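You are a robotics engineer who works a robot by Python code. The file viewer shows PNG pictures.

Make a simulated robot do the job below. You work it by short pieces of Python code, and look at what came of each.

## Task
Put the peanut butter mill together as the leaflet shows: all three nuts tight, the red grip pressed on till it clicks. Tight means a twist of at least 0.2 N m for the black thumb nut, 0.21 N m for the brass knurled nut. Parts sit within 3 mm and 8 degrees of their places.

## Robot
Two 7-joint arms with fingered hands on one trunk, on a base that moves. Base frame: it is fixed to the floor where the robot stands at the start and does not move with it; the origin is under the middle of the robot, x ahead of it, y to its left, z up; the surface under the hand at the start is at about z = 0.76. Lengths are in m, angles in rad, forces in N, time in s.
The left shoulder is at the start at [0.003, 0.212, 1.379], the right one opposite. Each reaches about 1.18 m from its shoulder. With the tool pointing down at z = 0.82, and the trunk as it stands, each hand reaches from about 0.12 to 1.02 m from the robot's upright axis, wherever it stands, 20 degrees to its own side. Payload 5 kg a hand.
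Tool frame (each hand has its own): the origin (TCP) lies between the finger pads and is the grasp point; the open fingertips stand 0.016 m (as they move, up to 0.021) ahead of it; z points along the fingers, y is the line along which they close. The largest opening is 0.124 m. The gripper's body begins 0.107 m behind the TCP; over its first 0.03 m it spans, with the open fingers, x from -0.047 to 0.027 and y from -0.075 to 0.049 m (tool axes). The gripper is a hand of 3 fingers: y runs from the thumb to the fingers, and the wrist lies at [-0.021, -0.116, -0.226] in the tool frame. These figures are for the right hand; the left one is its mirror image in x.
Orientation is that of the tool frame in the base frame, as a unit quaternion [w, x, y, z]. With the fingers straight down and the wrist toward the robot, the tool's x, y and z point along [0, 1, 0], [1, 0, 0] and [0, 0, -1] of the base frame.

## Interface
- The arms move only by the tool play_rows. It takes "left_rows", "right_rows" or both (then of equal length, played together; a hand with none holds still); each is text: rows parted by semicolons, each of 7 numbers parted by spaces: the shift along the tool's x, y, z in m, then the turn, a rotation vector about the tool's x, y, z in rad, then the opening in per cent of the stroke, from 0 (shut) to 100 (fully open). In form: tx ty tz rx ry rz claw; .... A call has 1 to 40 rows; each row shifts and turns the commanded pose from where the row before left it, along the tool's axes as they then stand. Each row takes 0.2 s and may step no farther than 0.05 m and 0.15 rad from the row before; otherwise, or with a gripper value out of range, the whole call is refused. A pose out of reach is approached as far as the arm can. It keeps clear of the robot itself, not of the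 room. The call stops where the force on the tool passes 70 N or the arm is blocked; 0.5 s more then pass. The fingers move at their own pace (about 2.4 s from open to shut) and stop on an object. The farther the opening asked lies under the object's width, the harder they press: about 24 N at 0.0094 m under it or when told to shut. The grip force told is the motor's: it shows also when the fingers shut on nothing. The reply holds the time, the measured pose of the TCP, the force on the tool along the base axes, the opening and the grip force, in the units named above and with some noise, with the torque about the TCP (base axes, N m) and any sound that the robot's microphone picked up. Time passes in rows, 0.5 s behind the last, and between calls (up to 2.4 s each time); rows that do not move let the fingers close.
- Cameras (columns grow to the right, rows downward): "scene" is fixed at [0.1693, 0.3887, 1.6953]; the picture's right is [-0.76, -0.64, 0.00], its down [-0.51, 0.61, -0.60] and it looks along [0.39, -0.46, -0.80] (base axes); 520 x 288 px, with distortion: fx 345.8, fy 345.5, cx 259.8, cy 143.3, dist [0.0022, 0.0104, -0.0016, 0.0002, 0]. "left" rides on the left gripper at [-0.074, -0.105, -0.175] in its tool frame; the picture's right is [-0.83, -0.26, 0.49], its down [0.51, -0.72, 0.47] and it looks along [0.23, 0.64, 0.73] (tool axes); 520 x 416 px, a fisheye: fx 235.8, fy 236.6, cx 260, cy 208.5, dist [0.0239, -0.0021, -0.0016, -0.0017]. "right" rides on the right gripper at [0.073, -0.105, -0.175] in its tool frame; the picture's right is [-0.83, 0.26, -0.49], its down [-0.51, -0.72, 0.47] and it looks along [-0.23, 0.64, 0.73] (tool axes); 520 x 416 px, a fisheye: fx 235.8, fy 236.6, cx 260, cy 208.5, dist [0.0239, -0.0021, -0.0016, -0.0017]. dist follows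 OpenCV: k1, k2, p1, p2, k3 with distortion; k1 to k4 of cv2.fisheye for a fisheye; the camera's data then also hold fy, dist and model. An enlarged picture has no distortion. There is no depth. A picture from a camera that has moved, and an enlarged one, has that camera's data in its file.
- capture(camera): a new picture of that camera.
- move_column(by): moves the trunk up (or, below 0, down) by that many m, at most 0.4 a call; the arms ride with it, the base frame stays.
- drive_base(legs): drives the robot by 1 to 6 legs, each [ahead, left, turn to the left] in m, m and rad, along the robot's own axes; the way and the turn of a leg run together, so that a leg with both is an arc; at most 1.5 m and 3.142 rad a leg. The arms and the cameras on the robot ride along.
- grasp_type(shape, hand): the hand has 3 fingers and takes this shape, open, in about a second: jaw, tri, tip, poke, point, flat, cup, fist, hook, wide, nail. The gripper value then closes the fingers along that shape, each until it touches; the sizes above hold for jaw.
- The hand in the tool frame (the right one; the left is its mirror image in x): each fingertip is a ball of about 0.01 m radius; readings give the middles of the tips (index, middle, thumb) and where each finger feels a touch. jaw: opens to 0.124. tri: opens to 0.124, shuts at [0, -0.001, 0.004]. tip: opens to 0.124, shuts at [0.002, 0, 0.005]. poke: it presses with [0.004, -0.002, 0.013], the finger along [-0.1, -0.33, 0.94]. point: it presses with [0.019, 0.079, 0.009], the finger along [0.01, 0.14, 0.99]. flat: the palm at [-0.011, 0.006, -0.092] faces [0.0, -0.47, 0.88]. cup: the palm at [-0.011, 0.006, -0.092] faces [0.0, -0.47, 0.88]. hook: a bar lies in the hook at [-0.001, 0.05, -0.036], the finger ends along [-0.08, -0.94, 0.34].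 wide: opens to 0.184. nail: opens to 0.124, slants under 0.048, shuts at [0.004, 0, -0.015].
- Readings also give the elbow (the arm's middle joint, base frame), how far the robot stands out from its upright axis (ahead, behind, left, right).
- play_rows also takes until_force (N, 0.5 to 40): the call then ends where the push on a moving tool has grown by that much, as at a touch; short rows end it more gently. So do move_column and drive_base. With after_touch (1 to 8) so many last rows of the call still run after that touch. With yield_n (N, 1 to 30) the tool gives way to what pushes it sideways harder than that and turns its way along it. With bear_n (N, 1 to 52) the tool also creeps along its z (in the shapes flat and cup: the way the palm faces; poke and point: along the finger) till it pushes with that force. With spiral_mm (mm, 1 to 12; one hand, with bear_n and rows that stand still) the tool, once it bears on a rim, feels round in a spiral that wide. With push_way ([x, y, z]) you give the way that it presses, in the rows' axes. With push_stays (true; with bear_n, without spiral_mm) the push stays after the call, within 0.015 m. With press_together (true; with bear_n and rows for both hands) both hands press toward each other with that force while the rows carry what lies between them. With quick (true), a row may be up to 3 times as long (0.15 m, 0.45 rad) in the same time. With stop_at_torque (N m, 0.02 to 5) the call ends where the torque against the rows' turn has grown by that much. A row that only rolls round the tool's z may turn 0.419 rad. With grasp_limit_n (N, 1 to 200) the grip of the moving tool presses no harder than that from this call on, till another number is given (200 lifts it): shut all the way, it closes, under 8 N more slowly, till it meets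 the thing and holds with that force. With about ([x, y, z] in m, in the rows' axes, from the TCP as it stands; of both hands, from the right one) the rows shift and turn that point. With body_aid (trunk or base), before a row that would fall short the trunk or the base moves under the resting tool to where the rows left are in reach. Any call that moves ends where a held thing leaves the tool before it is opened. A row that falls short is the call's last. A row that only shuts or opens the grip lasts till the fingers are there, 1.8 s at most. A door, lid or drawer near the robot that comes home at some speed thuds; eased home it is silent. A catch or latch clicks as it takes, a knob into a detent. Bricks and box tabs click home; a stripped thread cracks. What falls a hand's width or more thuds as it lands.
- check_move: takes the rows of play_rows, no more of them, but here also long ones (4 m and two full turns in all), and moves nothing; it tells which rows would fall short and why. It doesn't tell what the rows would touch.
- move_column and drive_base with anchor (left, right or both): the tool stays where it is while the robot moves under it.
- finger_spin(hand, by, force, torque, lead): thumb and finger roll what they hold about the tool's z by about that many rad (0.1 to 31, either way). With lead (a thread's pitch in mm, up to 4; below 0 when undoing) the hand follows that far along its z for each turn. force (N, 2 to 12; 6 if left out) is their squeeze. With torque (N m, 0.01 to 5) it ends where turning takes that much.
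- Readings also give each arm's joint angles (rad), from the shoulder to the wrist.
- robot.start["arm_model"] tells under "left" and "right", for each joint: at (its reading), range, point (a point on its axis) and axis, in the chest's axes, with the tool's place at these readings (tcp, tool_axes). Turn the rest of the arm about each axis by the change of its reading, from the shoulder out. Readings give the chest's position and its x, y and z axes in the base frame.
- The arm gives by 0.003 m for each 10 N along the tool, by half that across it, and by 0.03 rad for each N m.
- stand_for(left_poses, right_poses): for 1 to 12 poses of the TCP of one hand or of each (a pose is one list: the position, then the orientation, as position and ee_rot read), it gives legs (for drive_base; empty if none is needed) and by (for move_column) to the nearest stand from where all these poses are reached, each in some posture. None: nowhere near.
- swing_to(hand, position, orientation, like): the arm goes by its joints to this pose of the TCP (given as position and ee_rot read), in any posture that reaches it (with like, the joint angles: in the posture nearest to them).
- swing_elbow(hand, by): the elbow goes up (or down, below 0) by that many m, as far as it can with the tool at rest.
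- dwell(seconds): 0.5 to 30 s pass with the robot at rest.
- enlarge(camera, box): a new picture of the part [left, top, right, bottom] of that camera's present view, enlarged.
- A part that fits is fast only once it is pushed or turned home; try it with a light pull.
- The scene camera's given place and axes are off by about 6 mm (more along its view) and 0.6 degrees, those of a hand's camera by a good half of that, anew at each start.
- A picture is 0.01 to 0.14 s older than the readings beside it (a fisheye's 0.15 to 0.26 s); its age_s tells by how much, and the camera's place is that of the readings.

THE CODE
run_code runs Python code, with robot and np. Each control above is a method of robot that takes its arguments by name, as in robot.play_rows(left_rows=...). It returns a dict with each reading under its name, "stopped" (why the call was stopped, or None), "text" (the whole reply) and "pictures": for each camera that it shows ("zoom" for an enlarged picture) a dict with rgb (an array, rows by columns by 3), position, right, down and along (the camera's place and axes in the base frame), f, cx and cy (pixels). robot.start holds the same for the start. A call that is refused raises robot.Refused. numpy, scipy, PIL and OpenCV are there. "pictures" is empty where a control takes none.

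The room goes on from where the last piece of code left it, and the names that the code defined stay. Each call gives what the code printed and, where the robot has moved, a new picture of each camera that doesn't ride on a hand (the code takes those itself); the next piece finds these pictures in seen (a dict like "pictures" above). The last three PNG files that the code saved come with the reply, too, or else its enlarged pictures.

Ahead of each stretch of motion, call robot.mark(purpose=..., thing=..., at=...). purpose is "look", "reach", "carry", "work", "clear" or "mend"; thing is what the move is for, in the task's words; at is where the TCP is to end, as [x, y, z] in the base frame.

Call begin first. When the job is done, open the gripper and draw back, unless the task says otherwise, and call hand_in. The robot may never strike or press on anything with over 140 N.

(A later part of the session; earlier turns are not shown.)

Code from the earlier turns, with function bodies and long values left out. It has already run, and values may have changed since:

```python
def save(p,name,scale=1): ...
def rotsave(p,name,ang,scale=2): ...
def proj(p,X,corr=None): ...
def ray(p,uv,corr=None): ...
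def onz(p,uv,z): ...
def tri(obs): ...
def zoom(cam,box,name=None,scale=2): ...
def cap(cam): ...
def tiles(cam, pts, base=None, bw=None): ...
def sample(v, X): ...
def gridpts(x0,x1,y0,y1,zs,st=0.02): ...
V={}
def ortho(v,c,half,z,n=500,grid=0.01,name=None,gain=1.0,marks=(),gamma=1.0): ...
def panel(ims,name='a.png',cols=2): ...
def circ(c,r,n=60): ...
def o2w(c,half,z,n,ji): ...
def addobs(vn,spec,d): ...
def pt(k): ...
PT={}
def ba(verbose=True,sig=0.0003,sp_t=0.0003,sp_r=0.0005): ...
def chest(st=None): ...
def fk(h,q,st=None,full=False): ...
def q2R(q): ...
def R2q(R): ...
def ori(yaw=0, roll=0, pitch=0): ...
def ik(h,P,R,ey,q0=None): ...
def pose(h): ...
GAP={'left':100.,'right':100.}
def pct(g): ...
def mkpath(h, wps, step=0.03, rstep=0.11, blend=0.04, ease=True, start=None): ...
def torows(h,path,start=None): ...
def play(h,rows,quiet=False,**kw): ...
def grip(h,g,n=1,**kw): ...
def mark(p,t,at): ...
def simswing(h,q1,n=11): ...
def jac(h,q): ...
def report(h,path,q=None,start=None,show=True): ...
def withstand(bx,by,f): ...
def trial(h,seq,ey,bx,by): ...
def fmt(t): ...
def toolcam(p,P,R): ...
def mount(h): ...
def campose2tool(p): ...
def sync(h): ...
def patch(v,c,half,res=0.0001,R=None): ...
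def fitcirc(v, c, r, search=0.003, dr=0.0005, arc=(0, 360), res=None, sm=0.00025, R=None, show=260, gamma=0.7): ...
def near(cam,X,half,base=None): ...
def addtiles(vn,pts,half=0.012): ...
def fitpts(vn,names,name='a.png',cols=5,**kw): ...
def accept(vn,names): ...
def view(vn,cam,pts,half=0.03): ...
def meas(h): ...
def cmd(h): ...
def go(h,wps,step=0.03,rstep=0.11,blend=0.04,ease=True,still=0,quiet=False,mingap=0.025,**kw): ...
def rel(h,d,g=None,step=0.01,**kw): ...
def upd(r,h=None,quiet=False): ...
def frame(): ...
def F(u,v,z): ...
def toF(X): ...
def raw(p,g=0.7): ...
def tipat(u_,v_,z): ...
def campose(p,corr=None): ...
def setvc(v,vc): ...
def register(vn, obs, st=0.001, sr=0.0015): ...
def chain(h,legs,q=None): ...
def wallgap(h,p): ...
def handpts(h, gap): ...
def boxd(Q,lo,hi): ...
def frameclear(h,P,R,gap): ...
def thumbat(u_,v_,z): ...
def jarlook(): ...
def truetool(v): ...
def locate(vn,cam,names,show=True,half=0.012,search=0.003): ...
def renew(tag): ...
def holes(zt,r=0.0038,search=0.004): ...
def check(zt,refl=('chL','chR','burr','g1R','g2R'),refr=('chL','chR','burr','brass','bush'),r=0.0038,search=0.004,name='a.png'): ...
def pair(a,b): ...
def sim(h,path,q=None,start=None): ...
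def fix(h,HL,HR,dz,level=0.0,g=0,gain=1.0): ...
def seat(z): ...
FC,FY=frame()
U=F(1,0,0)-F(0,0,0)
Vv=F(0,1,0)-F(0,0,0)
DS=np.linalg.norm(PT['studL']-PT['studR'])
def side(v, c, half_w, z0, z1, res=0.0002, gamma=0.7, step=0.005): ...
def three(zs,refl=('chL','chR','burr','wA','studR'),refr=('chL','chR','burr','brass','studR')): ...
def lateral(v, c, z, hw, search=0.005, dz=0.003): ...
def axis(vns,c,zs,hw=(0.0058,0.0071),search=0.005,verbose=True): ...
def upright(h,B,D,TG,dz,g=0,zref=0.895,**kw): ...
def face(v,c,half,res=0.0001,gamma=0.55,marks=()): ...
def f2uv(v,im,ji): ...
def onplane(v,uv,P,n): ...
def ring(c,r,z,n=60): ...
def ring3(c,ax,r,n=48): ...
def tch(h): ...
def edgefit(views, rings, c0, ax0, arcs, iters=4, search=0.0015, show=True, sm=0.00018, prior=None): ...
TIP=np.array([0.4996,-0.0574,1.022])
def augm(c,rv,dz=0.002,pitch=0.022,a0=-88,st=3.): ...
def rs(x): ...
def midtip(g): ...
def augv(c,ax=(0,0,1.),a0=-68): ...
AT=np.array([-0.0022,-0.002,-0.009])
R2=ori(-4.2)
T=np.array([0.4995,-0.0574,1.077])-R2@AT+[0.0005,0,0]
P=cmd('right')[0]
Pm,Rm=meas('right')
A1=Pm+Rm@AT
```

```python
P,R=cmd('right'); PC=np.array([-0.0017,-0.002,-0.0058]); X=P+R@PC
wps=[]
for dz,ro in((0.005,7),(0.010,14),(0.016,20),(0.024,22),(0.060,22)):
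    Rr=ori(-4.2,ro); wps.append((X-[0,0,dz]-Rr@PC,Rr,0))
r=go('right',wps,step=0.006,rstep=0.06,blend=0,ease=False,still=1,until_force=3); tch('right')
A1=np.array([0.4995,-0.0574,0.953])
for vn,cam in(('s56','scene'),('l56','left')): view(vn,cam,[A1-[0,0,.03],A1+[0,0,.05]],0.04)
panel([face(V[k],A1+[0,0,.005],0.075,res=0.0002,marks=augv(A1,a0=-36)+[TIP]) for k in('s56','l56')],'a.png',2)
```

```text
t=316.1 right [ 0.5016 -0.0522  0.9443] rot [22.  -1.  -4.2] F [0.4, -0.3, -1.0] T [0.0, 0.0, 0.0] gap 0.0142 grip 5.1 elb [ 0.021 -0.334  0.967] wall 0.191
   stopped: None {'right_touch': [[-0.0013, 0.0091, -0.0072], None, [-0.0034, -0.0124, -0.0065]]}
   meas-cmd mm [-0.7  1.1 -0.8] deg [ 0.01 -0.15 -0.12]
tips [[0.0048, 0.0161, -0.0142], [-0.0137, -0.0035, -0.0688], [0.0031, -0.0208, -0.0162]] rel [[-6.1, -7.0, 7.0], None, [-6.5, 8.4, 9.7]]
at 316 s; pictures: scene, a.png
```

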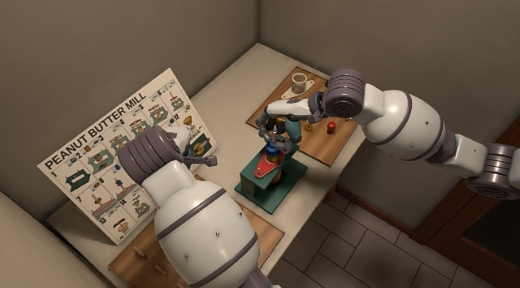

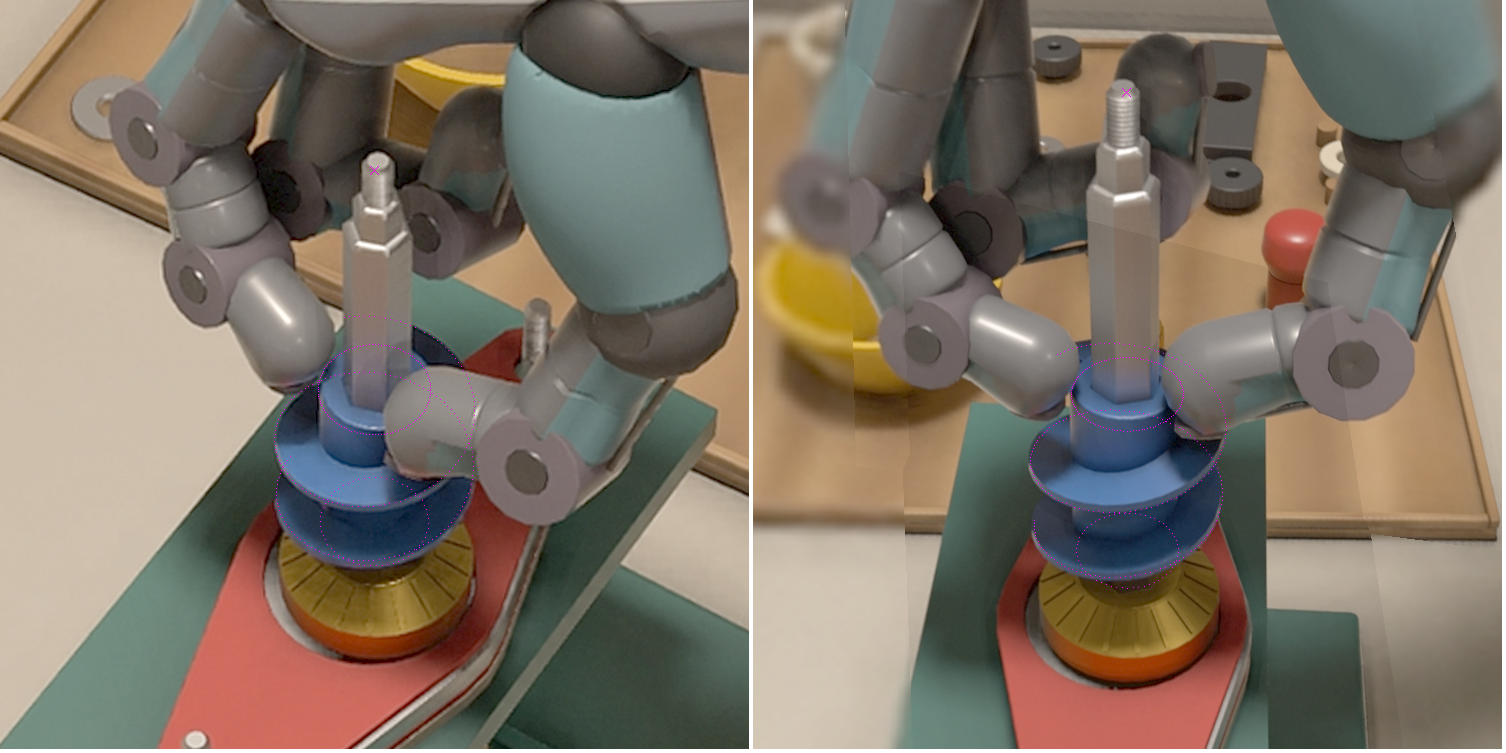

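```python
r=rel('right',[0,0.001,-0.0072],step=0.0025,ease=False,until_force=2.5); tch('right')
mark('clear','blue auger',[0.51,-0.14,1.0])
r=grip('right',28,1,quiet=True); P,R=cmd('right')
r=go('right',[(P-R[:,2]*0.03+[0,-0.006,0],None,34),([0.53,-0.17,1.02],ori(-8,10),50)],step=[0.012,0.025],blend=0.015,still=1)
A1=np.array([0.4995,-0.0574,0.947]); CH=PT['chTop']
for vn,cam in(('s56','scene'),('l56','left')): view(vn,cam,[A1-[0,0,.03],A1+[0,0,.06]],0.035)
for vn,cam in(('r57','right'),('s57','scene'),('l57','left')): view(vn,cam,[CH-[0,0,.03]],0.075); addtiles(vn,[CH,CH-[0,0,.05]],0.035)
panel([face(V[k],A1+[0,0,.005],0.07,res=0.00022,marks=augv(A1,a0=-36)+[TIP]) for k in('s56','l56')],'a.png',2)
panel([side(V[k],CH,0.045,0.745,0.865,res=0.00016) for k in('l57','s57','r57')],'b.png',3)
for k in('l57','s57','r57'):
    C=campose(V[k])[0]; d=C-CH; print(k,np.degrees(np.arctan2(d[1],d[0])),np.degrees(np.arctan2(d[2],np.hypot(*d[:2]))))
```

```text
t=317.0 right [ 0.5007 -0.0521  0.938 ] rot [22.  -1.  -4.2] F [1.0, 0.9, 0.7] T [0.0, 0.01, 0.02] gap 0.0142 grip 5.0 elb [ 0.015 -0.335  0.964] wall 0.190
   stopped: None {'right_touch': [[-0.0011, 0.0089, -0.0069], None, [-0.003, -0.0126, -0.0061]]}
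   meas-cmd mm [-1.6  0.2  0.1] deg [ 0.01 -0.15 -0.12]
tips [[0.0048, 0.0161, -0.0142], [-0.0137, -0.0035, -0.0688], [0.0031, -0.0208, -0.0162]] rel [[-5.9, -7.2, 7.3], None, [-6.1, 8.2, 10.1]]
t=320.8 right [ 0.5298 -0.1703  1.0191] rot [ 9.8 -0.7 -8. ] F [-0.8, 0.2, -0.1] T [0.01, -0.04, -0.03] gap 0.0619 grip 0.1 elb [ 0.069 -0.388  1.016] wall 0.142
   meas-cmd mm [-0.2 -0.3 -0.9] deg [-0.16 -0.02 -0.06]
l57 108.44280058481402 27.50296102791113
s57 121.49325864583815 42.25044493488442
r57 128.1886801371909 43.866201955326794
at 321 s; pictures: scene, a.png, b.png
```

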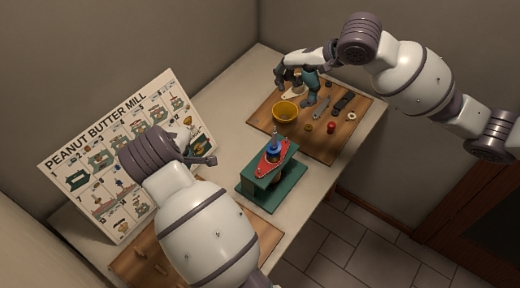

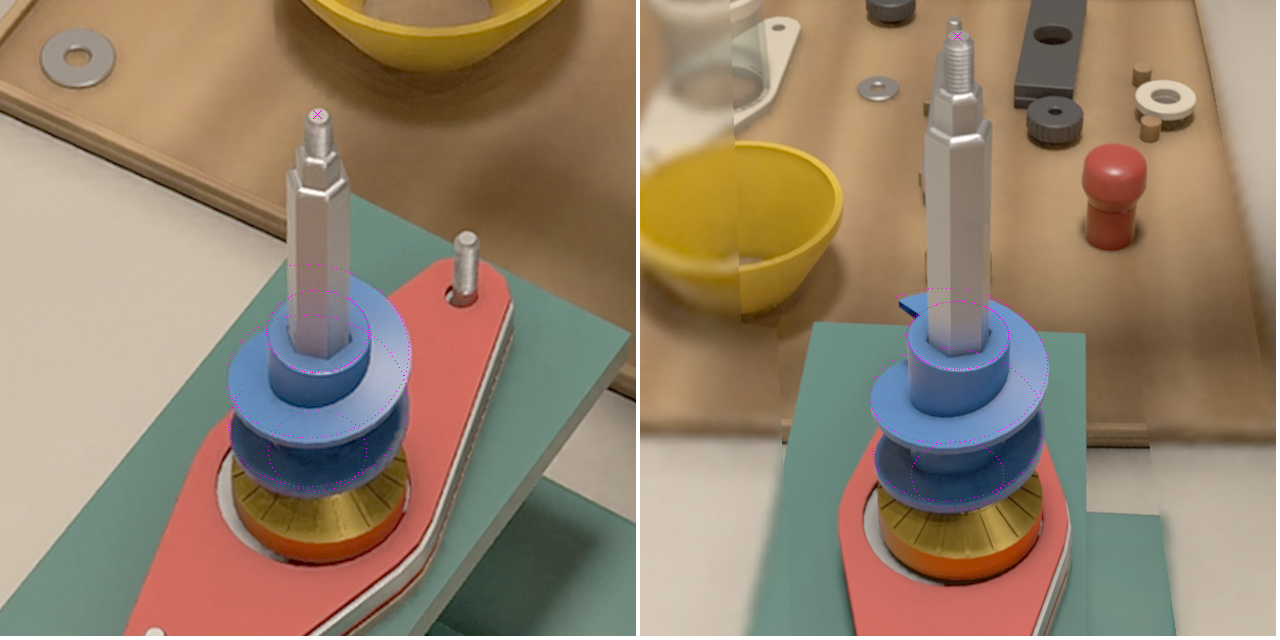

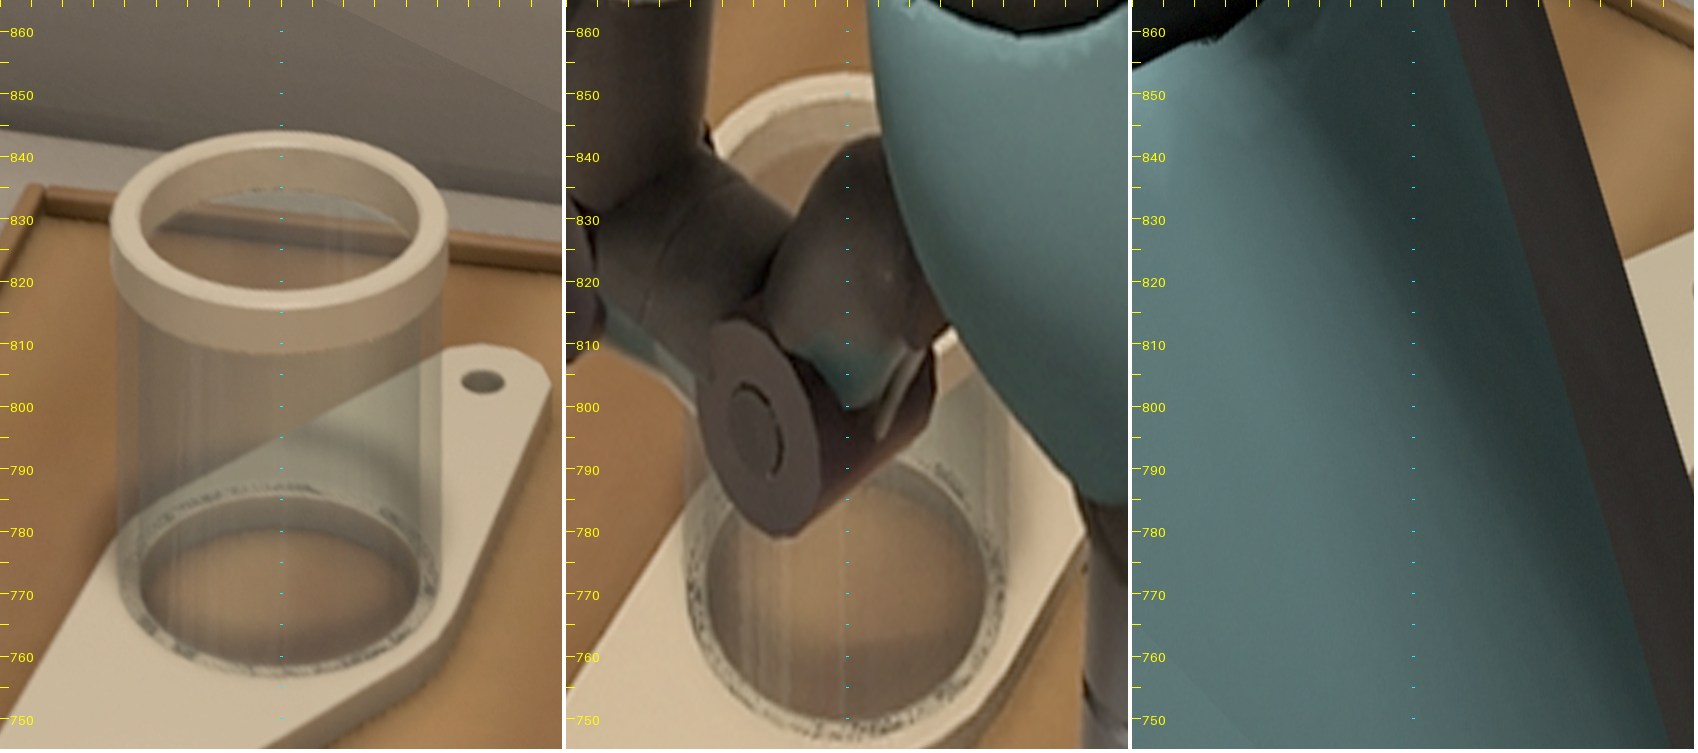

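```python
JC=np.array([-0.003,0.0003,0.0045])
for yaw in(-14,-24):
    RA=ori(yaw); PA=np.array([CH[0],CH[1],0.8245])-RA@JC
    p=mkpath('right',[(PA+[-0.02,0.03,0.09],RA,55),(PA,RA,55)],start=cmd('right')); report('right',p,start=cmd('right'))
    p=mkpath('right',[(PA+[-0.02,0.03,0.09],RA,55),(PA,RA,55),(PA+[0,0,.1],RA,55),([0.53,-0.15,1.11],ori(yaw+17),55),([0.5,-0.055,1.1],ori(yaw+17),55)],start=cmd('right')); report('right',p,start=cmd('right'))
```

```text
  sim: rows 14 elbow gap 0.100 wrist gap 0.122 joint margin 0.47 end elbow [ 0.107 -0.418  1.063] q [ 0.81  0.44 -0.37  1.03  0.35 -1.01  0.36]
  sim: rows 31 elbow gap 0.096 wrist gap 0.122 joint margin 0.22 end elbow [ 0.139 -0.336  1.057] q [ 0.86  0.27 -0.57  1.88  0.32 -1.78  0.6 ]
  sim: rows 14 elbow gap 0.113 wrist gap 0.142 joint margin 0.46 end elbow [ 0.111 -0.406  1.06 ] q [ 0.81  0.41 -0.37  1.03  0.21 -1.07  0.57]
  sim: rows 31 elbow gap 0.111 wrist gap 0.142 joint margin 0.14 end elbow [ 0.141 -0.315  1.052] q [ 0.86  0.23 -0.58  1.87  0.19 -1.86  0.72]
at 321 s; pictures: none, as the robot has not moved
```

```python
RA=ori(-14); PA=np.array([CH[0],CH[1],0.8245])-RA@JC; print(PA)
mark('reach','chamber',PA.tolist())
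r=robot.grasp_type(shape='jaw',hand='right'); upd(r,'right',True); GAP['right']=100
r=go('right',[(PA+[-0.004,0.008,0.11],RA,56),(PA+[0,0,0.028],RA,50)],step=[0.035,0.02],blend=0.05,still=3)
Pm,Rm=meas('right'); ims=[]
for vn,cam,arc in(('r57','right',(-30,130)),('s57','scene',(30,130))):
    view(vn,cam,[CH-[0,0,.03]],0.075); addtiles(vn,[CH],0.035); addtiles(vn,[PT['chL'],PT['chR']],0.012)
    cc,r_,o=fitcirc(V[vn],PT['chL'],0.0036,search=0.003,dr=0.0002,show=300); ims.append(o); print(vn,cc,r_,((cc-PT['chL'])*1000).round(1))
panel([face(V[k],CH-[0,0,.02],0.09,res=0.0003,marks=[ring(CH,.027,.83),ring(CH,.0225,.83),ring(PT['chL'],.0036,.7724),ring(PT['chR'],.0036,.7724)]) for k in('r57','s57')]+ims[:1],'a.png',3)
print((Rm.T@(CH-Pm)*1000).round(1))
```

```text
[ 0.6682 -0.4174  0.829 ]
t=325.9 right [ 0.6667 -0.4182  0.8553] rot [  0.   -0.2 -13.9] F [0.3, 0.7, 0.0] T [-0.03, 0.01, 0.02] gap 0.0714 grip 0.0 elb [ 0.108 -0.422  1.062] wall 0.115
   stopped: None {'right_mean force': [-0.2, 0.12, 0.02]}
   meas-cmd mm [-1.5 -0.8 -1.7] deg [-0.02 -0.16  0.1 ]
r57 [ 0.6842 -0.3554  0.7724] 0.003828571428571428 [0.5 0.7 0. ]
s57 [ 0.6836 -0.3556  0.7724] 0.0036678571428571424 [-0.1  0.5  0. ]
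[-1.9  1.5 25.3]
at 326 s; pictures: scene, a.png
```

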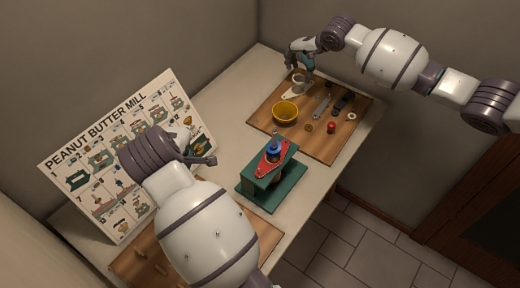

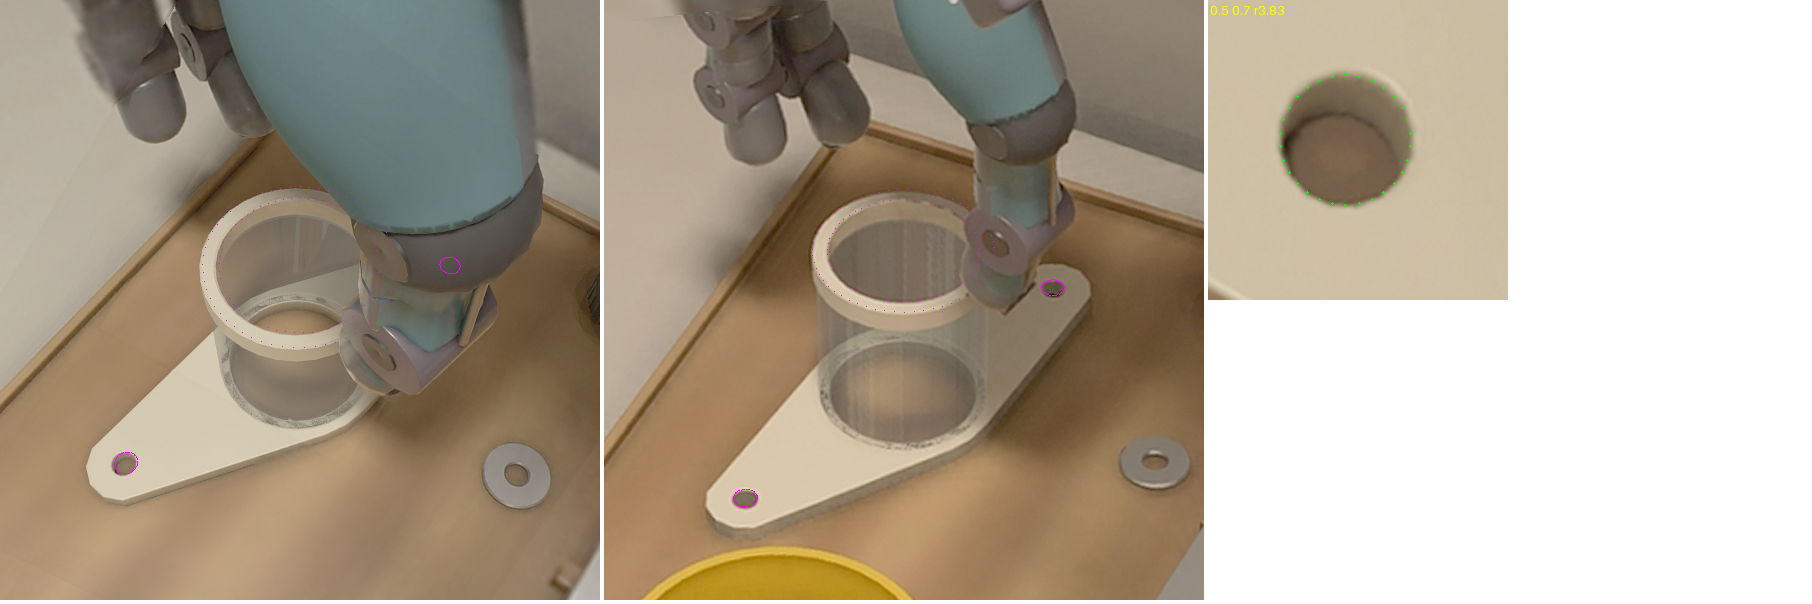

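```python
P=cmd('right')[0]+RA@np.array([0.001,0.0008,0])
r=go('right',[([P[0],P[1],0.845],None,None),([P[0],P[1],0.8295],None,None)],step=0.008,blend=0.004,quiet=True)
r=grip('right',0,1,grasp_limit_n=6); tch('right')
PG,RG=cmd('right'); PGm,RGm=meas('right')
mark('carry','chamber',[0.5,-0.055,0.949])
r=go('right',[(PG+[0,0,0.016],None,0)],step=0.004,ease=False,still=2); tch('right')
Pm,Rm=meas('right'); d=np.array([0,0,0.016]); ims=[]
for vn,cam in(('r57','right'),('s57','scene'),('l57','left')):
    view(vn,cam,[CH-[0,0,.02]],0.075); addtiles(vn,[PT['chL']+d,PT['chR']+d],0.012)
panel([face(V[k],CH-[0,0,.01],0.09,res=0.0003,marks=[ring(CH,.027,.846),ring(PT['chL'],.0036,.7884),ring(PT['chR'],.0036,.7884)]) for k in('r57','s57','l57')],'a.png',3)
```

```text
t=328.8 right [ 0.6685 -0.4184  0.8279] rot [  0.   -0.2 -13.9] F [0.4, 0.5, 0.2] T [-0.04, 0.02, -0.02] gap 0.0466 grip 5.6 elb [ 0.105 -0.415  1.061] wall 0.121
   stopped: None {'right_mean force': [0.09, 0.14, 0.09], 'right_touch': [[0.0042, 0.0248, 0.0055], [-0.0125, 0.0242, 0.0053], [-0.0011, -0.0276, 0.0038]]}
tips [[0.0085, 0.0312, 0.0053], [-0.0146, 0.0337, 0.0047], [0.0005, -0.0362, 0.003]] rel [[-4.3, -6.4, 0.2], [2.1, -9.5, 0.6], [-1.6, 8.6, 0.8]]
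t=330.3 right [ 0.6681 -0.4176  0.8457] rot [  0.   -0.2 -13.9] F [-0.9, 0.1, -0.6] T [0.0, 0.04, 0.0] gap 0.0465 grip 5.6 elb [ 0.106 -0.419  1.064] wall 0.117
   stopped: None {'right_mean force': [0.04, -0.14, -0.87], 'right_touch': [[0.0055, 0.0246, 0.0054], [-0.0125, 0.0251, 0.0042], [-0.001, -0.0269, 0.0041]]}
   meas-cmd mm [-1.1 -1.   0.2] deg [-0.02 -0.16  0.1 ]
tips [[0.0089, 0.0314, 0.0054], [-0.015, 0.0317, 0.0055], [0.0005, -0.0362, 0.003]] rel [[-3.4, -6.8, 0.0], [2.5, -6.6, -1.3], [-1.5, 9.3, 1.1]]
at 330 s; pictures: scene, a.png
```

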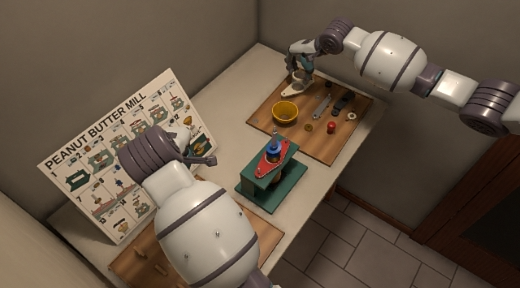

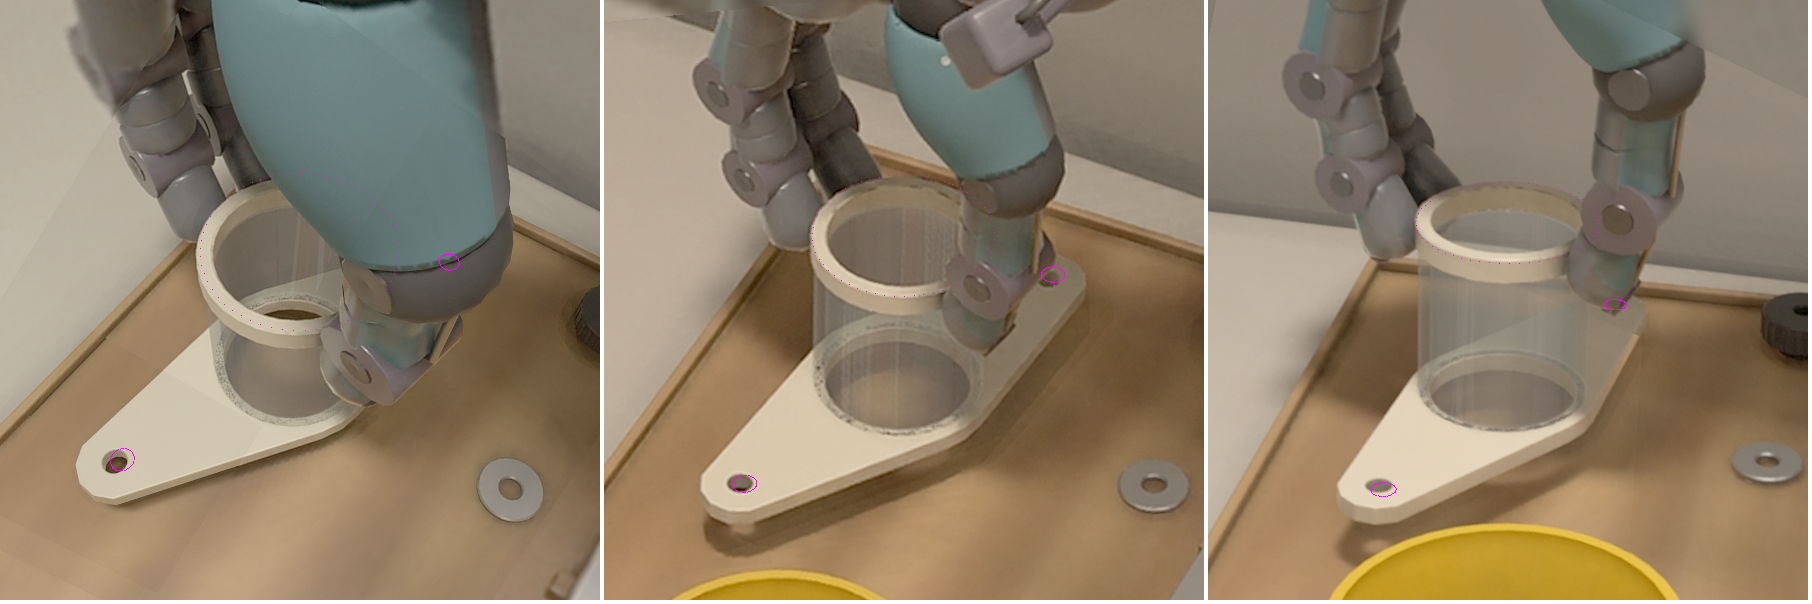

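```python
CT=RG.T@(np.array([0.6685,-0.420,0.766])-PG); R2=ori(3.53); T=lambda zb: np.array([FC[0],FC[1],zb])-R2@CT; print(CT,T(0.955))
r=go('right',[([0.662,-0.405,0.95],ori(-12),0),([0.53,-0.15,1.112],ori(1),0),(T(1.045),R2,0),(T(0.99),R2,0),(T(0.956),R2,0)],step=[0.025,0.03,0.025,0.015,0.01],blend=[0.05,0.05,0.01,0.005],still=3); tch('right')
zt=0.956+0.0064; HLn,HRn=F(0,DS/2,zt),F(0,-DS/2,zt); C0=F(0,0,zt)
for vn,cam in(('r58','right'),('s58','scene'),('l58','left')):
    view(vn,cam,[C0+[0,0,.02]],0.075); addtiles(vn,[C0],0.03); addtiles(vn,[HLn,HRn],0.012)
panel([face(V[k],C0+[0,0,.005],0.085,res=0.00028,marks=[ring(C0,.027,1.02),ring(C0,.0225,zt),ring(HLn,.0036,zt),ring(HRn,.0036,zt)]) for k in('r58','s58','l58')],'a.png',3)
```

```text
[-0.0034  0.0001  0.0635] [ 0.5001 -0.0545  1.0185]
t=336.6 right [ 0.5007 -0.054   1.0191] rot [-0.2 -0.2  3.6] F [0.2, -0.3, -0.1] T [0.02, 0.04, 0.03] gap 0.0456 grip 6.3 elb [ 0.101 -0.345  1.025] wall 0.191
   stopped: None {'right_mean force': [0.18, 0.16, -0.94], 'right_touch': [[0.0045, 0.0253, 0.005], [-0.0118, 0.0243, 0.0049], [-0.0023, -0.0266, 0.004]]}
   meas-cmd mm [ 0.6  0.5 -0.4] deg [-0.16 -0.17  0.03]
tips [[0.0081, 0.032, 0.0043], [-0.015, 0.0317, 0.0055], [0.0005, -0.0362, 0.003]] rel [[-3.6, -6.7, 0.7], [3.2, -7.4, -0.6], [-2.8, 9.6, 1.0]]
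at 337 s; pictures: scene, a.png
```

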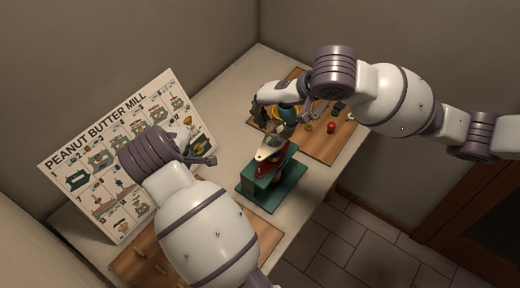

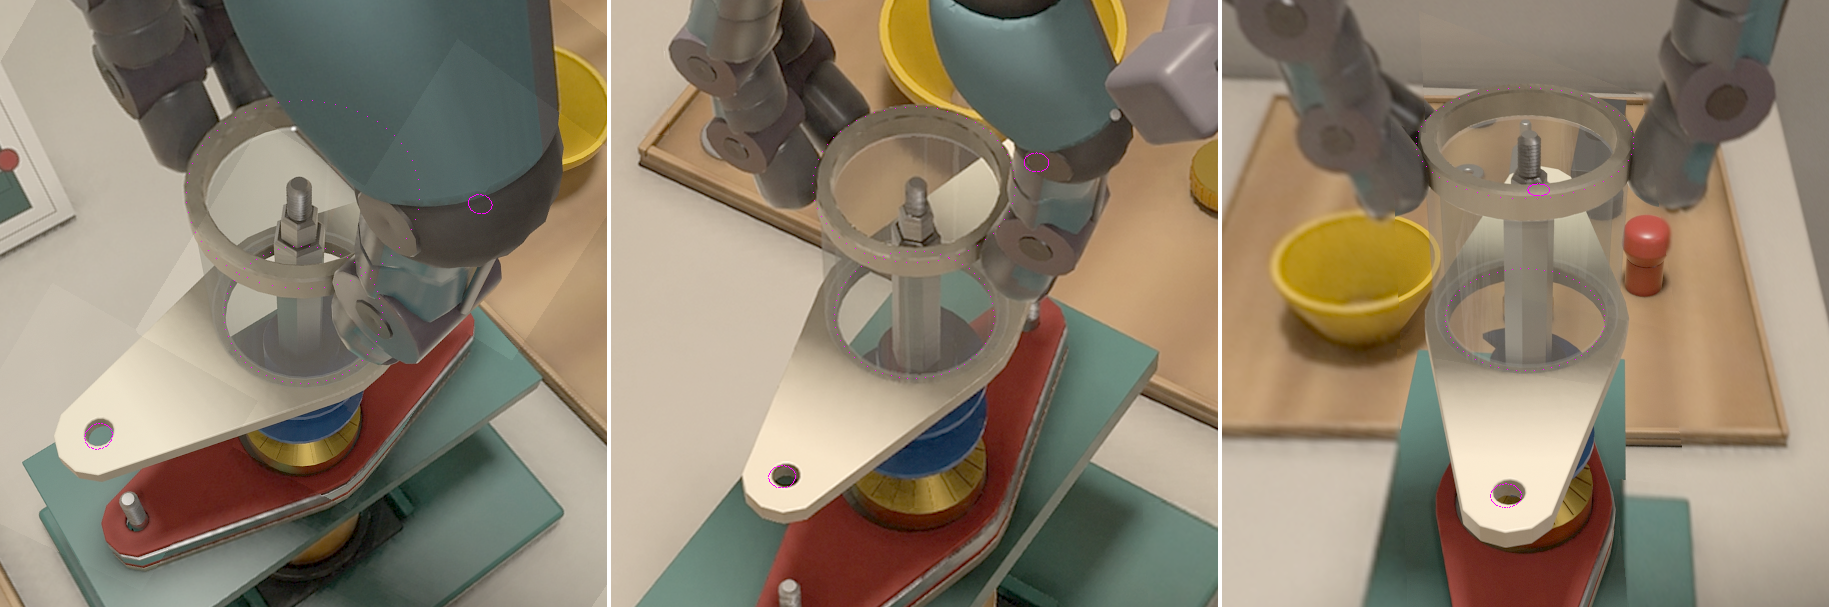

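```python
r=go('right',[(T(0.912)+[0.0002,0,0],R2,0)],step=0.005,ease=False,still=2,until_force=2.5); tch('right')
def chk(zt,nm='a.png'):
    HLn,HRn=F(0,DS/2,zt),F(0,-DS/2,zt); C0=F(0,0,zt); ims=[]; ob=[]
    for vn,cam in(('r58','right'),('s58','scene'),('l58','left')):
        view(vn,cam,[C0+[0,0,.02]],0.075); addtiles(vn,[C0],0.03); addtiles(vn,[HLn,HRn],0.012)
        cc,r_,o=fitcirc(V[vn],HLn,0.0038,search=0.002,dr=0.0002,show=300); ims.append(o); ob.append((V[vn],proj(V[vn],cc))); print(vn,'L',((toF(cc)-toF(HLn))*1000).round(2))
    X,res=tri(ob[1:]); print('left hole',((toF(X)-toF(HLn))*1000).round(2),np.round(res,5))
    panel([face(V[k],C0+[0,0,.005],0.085,res=0.00028,marks=[ring(C0,.027,zt+.0576),ring(C0,.0225,zt),ring(HLn,.0036,zt),ring(HRn,.0036,zt)]) for k in('r58','s58','l58')],nm,3)
    panel(ims+[ortho(V[k],HRn,0.015,zt,300,0,marks=[ring(HRn,.0038,zt)]) for k in('r58','s58','l58')],'b.png',6)
chk(0.9184)
```

```text
t=339.0 right [ 0.4983 -0.0542  0.9742] rot [-0.1 -0.2  3.6] F [0.2, -0.5, 0.2] T [0.0, -0.01, -0.02] gap 0.0456 grip 6.3 elb [ 0.083 -0.349  1.011] wall 0.184
   stopped: None {'right_mean force': [-0.18, -0.02, -0.87], 'right_touch': [[0.0057, 0.0253, 0.0046], [-0.0121, 0.0251, 0.005], [-0.0016, -0.0273, 0.0039]]}
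   meas-cmd mm [-2.   0.3 -1.3] deg [-0.07 -0.25  0.03]
tips [[0.0081, 0.032, 0.0043], [-0.015, 0.0317, 0.0055], [0.0005, -0.0362, 0.003]] rel [[-2.4, -6.7, 0.3], [2.9, -6.6, -0.5], [-2.1, 8.9, 0.9]]
r58 L [0.49 1.5  0.  ]
s58 L [-1.49  0.97  0.  ]
l58 L [-1.56  1.06  0.  ]
left hole [-1.54  1.04  0.07] [0.0001 0.0001]
at 339 s; pictures: scene, a.png, b.png
```

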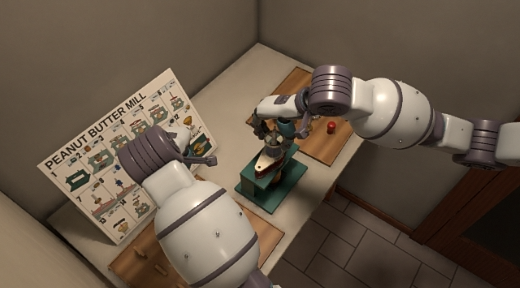

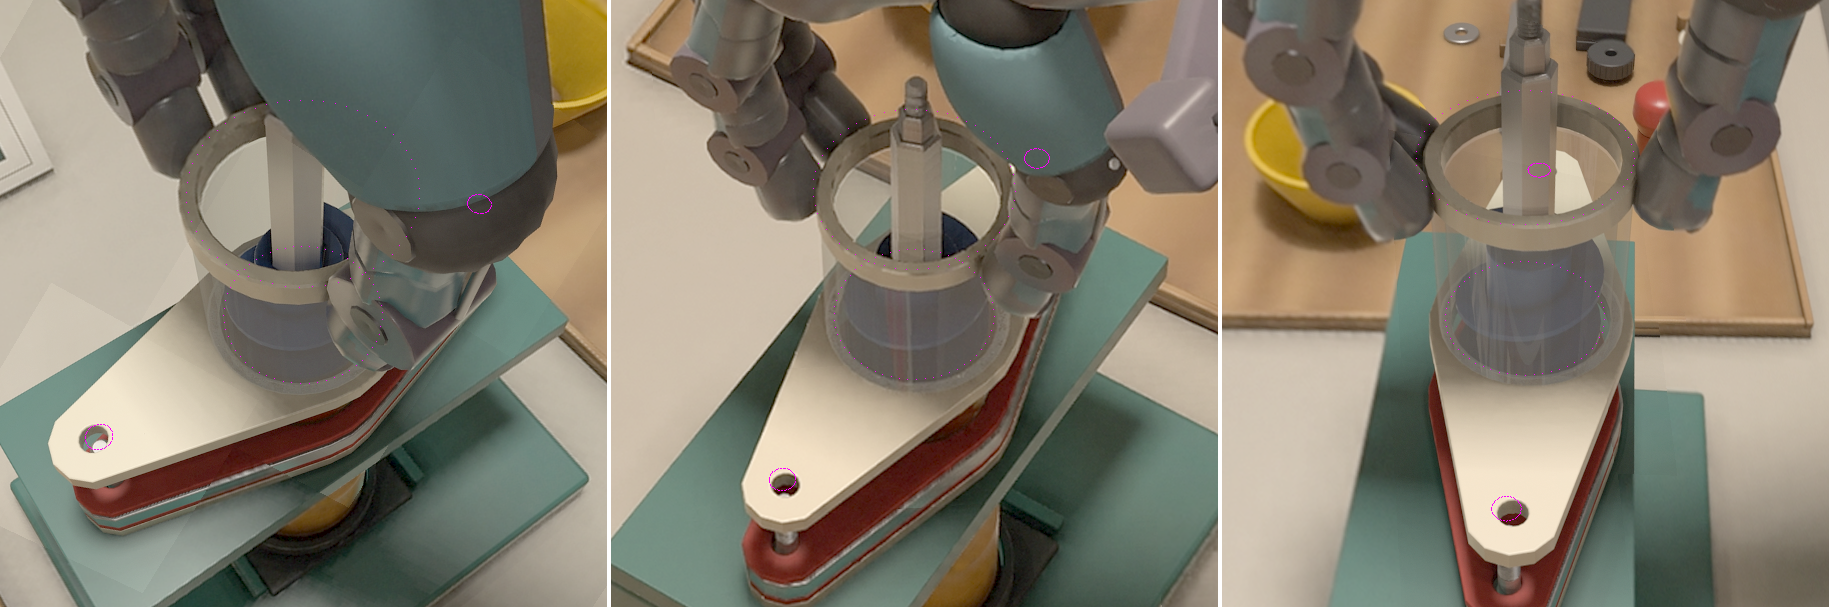

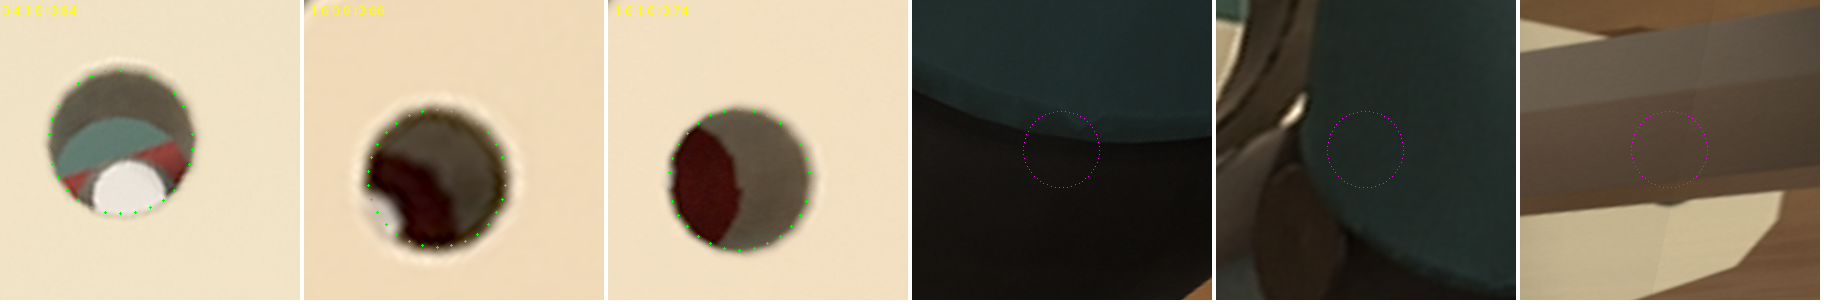

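```python
P=cmd('right')[0]+0.0014*U-0.0009*Vv
r=go('right',[(P-[0,0,0.001],None,0),(P-[0,0,0.033],None,0)],step=[0.001,0.0025],blend=0,ease=False,until_force=3); tch('right'); print('descended',P[2]-cmd('right')[0][2])
chk(0.8914)
```

```text
t=342.5 right [ 0.5013 -0.0554  0.9465] rot [ 0.  -0.3  3.5] F [0.2, 0.6, 10.9] T [-0.02, -0.02, 0.0] gap 0.0455 grip 6.8 elb [ 0.073 -0.345  1.001] wall 0.186
   meas-cmd mm [-0.4 -0.1  4. ] deg [ 0.01 -0.32 -0.04]
no touch
descended 0.03300000000000003
r58 L [0.77 0.44 0.  ]
s58 L [ 0.31 -0.6   0.  ]
l58 L [-0.22 -0.7   0.  ]
left hole [-0.3   0.24  1.58] [0.0001 0.0001]
at 343 s; pictures: scene, a.png, b.png
```

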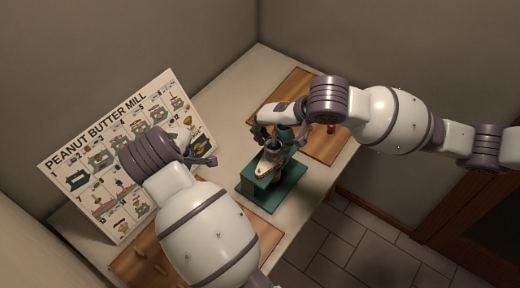

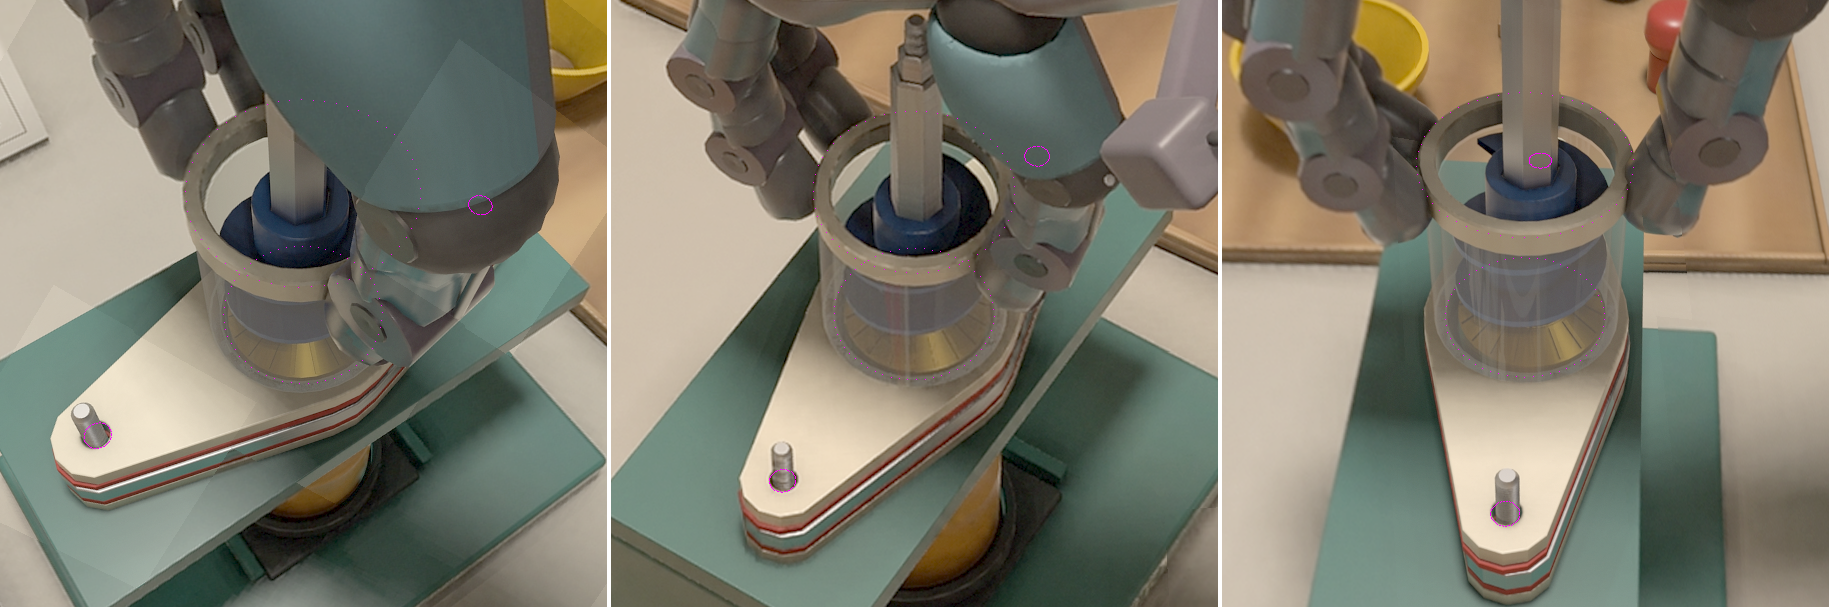

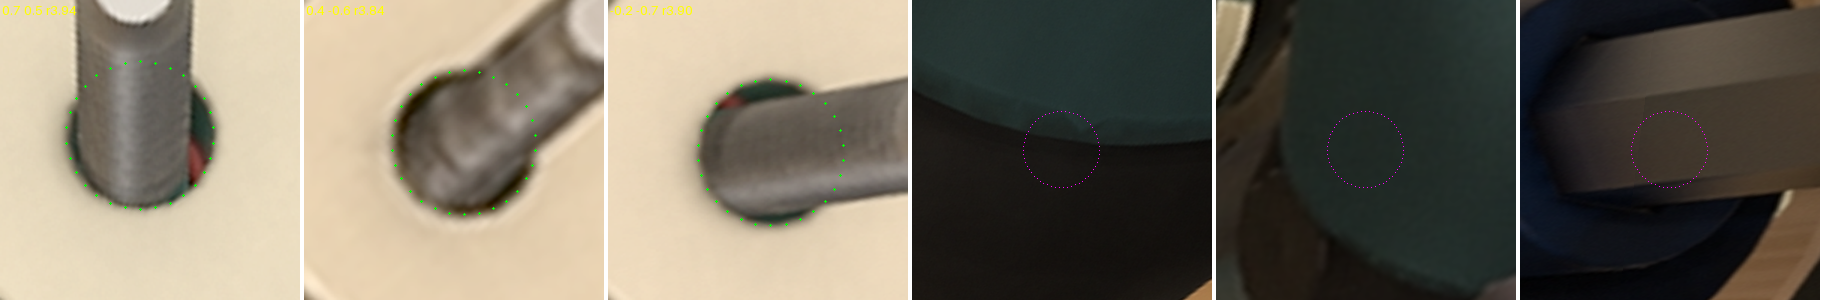

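```python
mark('clear','chamber',[0.6,-0.19,0.98])
P,R=cmd('right')
r=go('right',[(P+[0,0,0.0035],None,0)],ease=False,quiet=True)
r=grip('right',52,1,quiet=True)
r=go('right',[([0.503,-0.075,1.0],None,60),([0.52,-0.13,1.03],None,65),([0.63,-0.21,0.96],ori(0),65)],step=[0.015,0.025,0.03],blend=[0.015,0.04],still=2)
C0=F(0,0,0.90)
for vn,cam in(('r59','right'),('s59','scene'),('l59','left')):
    view(vn,cam,[C0+[0,0,.02]],0.08); addtiles(vn,[F(0,DS/2,.89),F(0,-DS/2,.89),C0],0.025)
panel([face(V[k],C0+[0,0,.01],0.09,res=0.0003) for k in('r59','s59','l59')],'a.png',3)
W=PT['wA']
for vn in('r59','s59','l59'): addtiles(vn,[W+[-.003,-.003,0]],0.025)
panel([ortho(V[k],W+[-.003,-.003,0],0.033,0.768,n=600,grid=0.01,gamma=.7,marks=[ring(W,.0105,.768)]) for k in('r59','s59','l59')],'b.png',3)
```

```text
t=347.7 right [ 0.6291 -0.2104  0.9588] rot [ 0.1 -0.1  0. ] F [-0.1, -0.1, -0.2] T [0.0, 0.0, 0.04] gap 0.0782 grip 0.0 elb [ 0.119 -0.388  1.058] wall 0.151
   stopped: None {'right_mean force': [0.12, 0.08, 0.03]}
   meas-cmd mm [-0.9 -0.4 -1.2] deg [ 0.08 -0.08  0.  ]
at 348 s; pictures: scene, a.png, b.png
```

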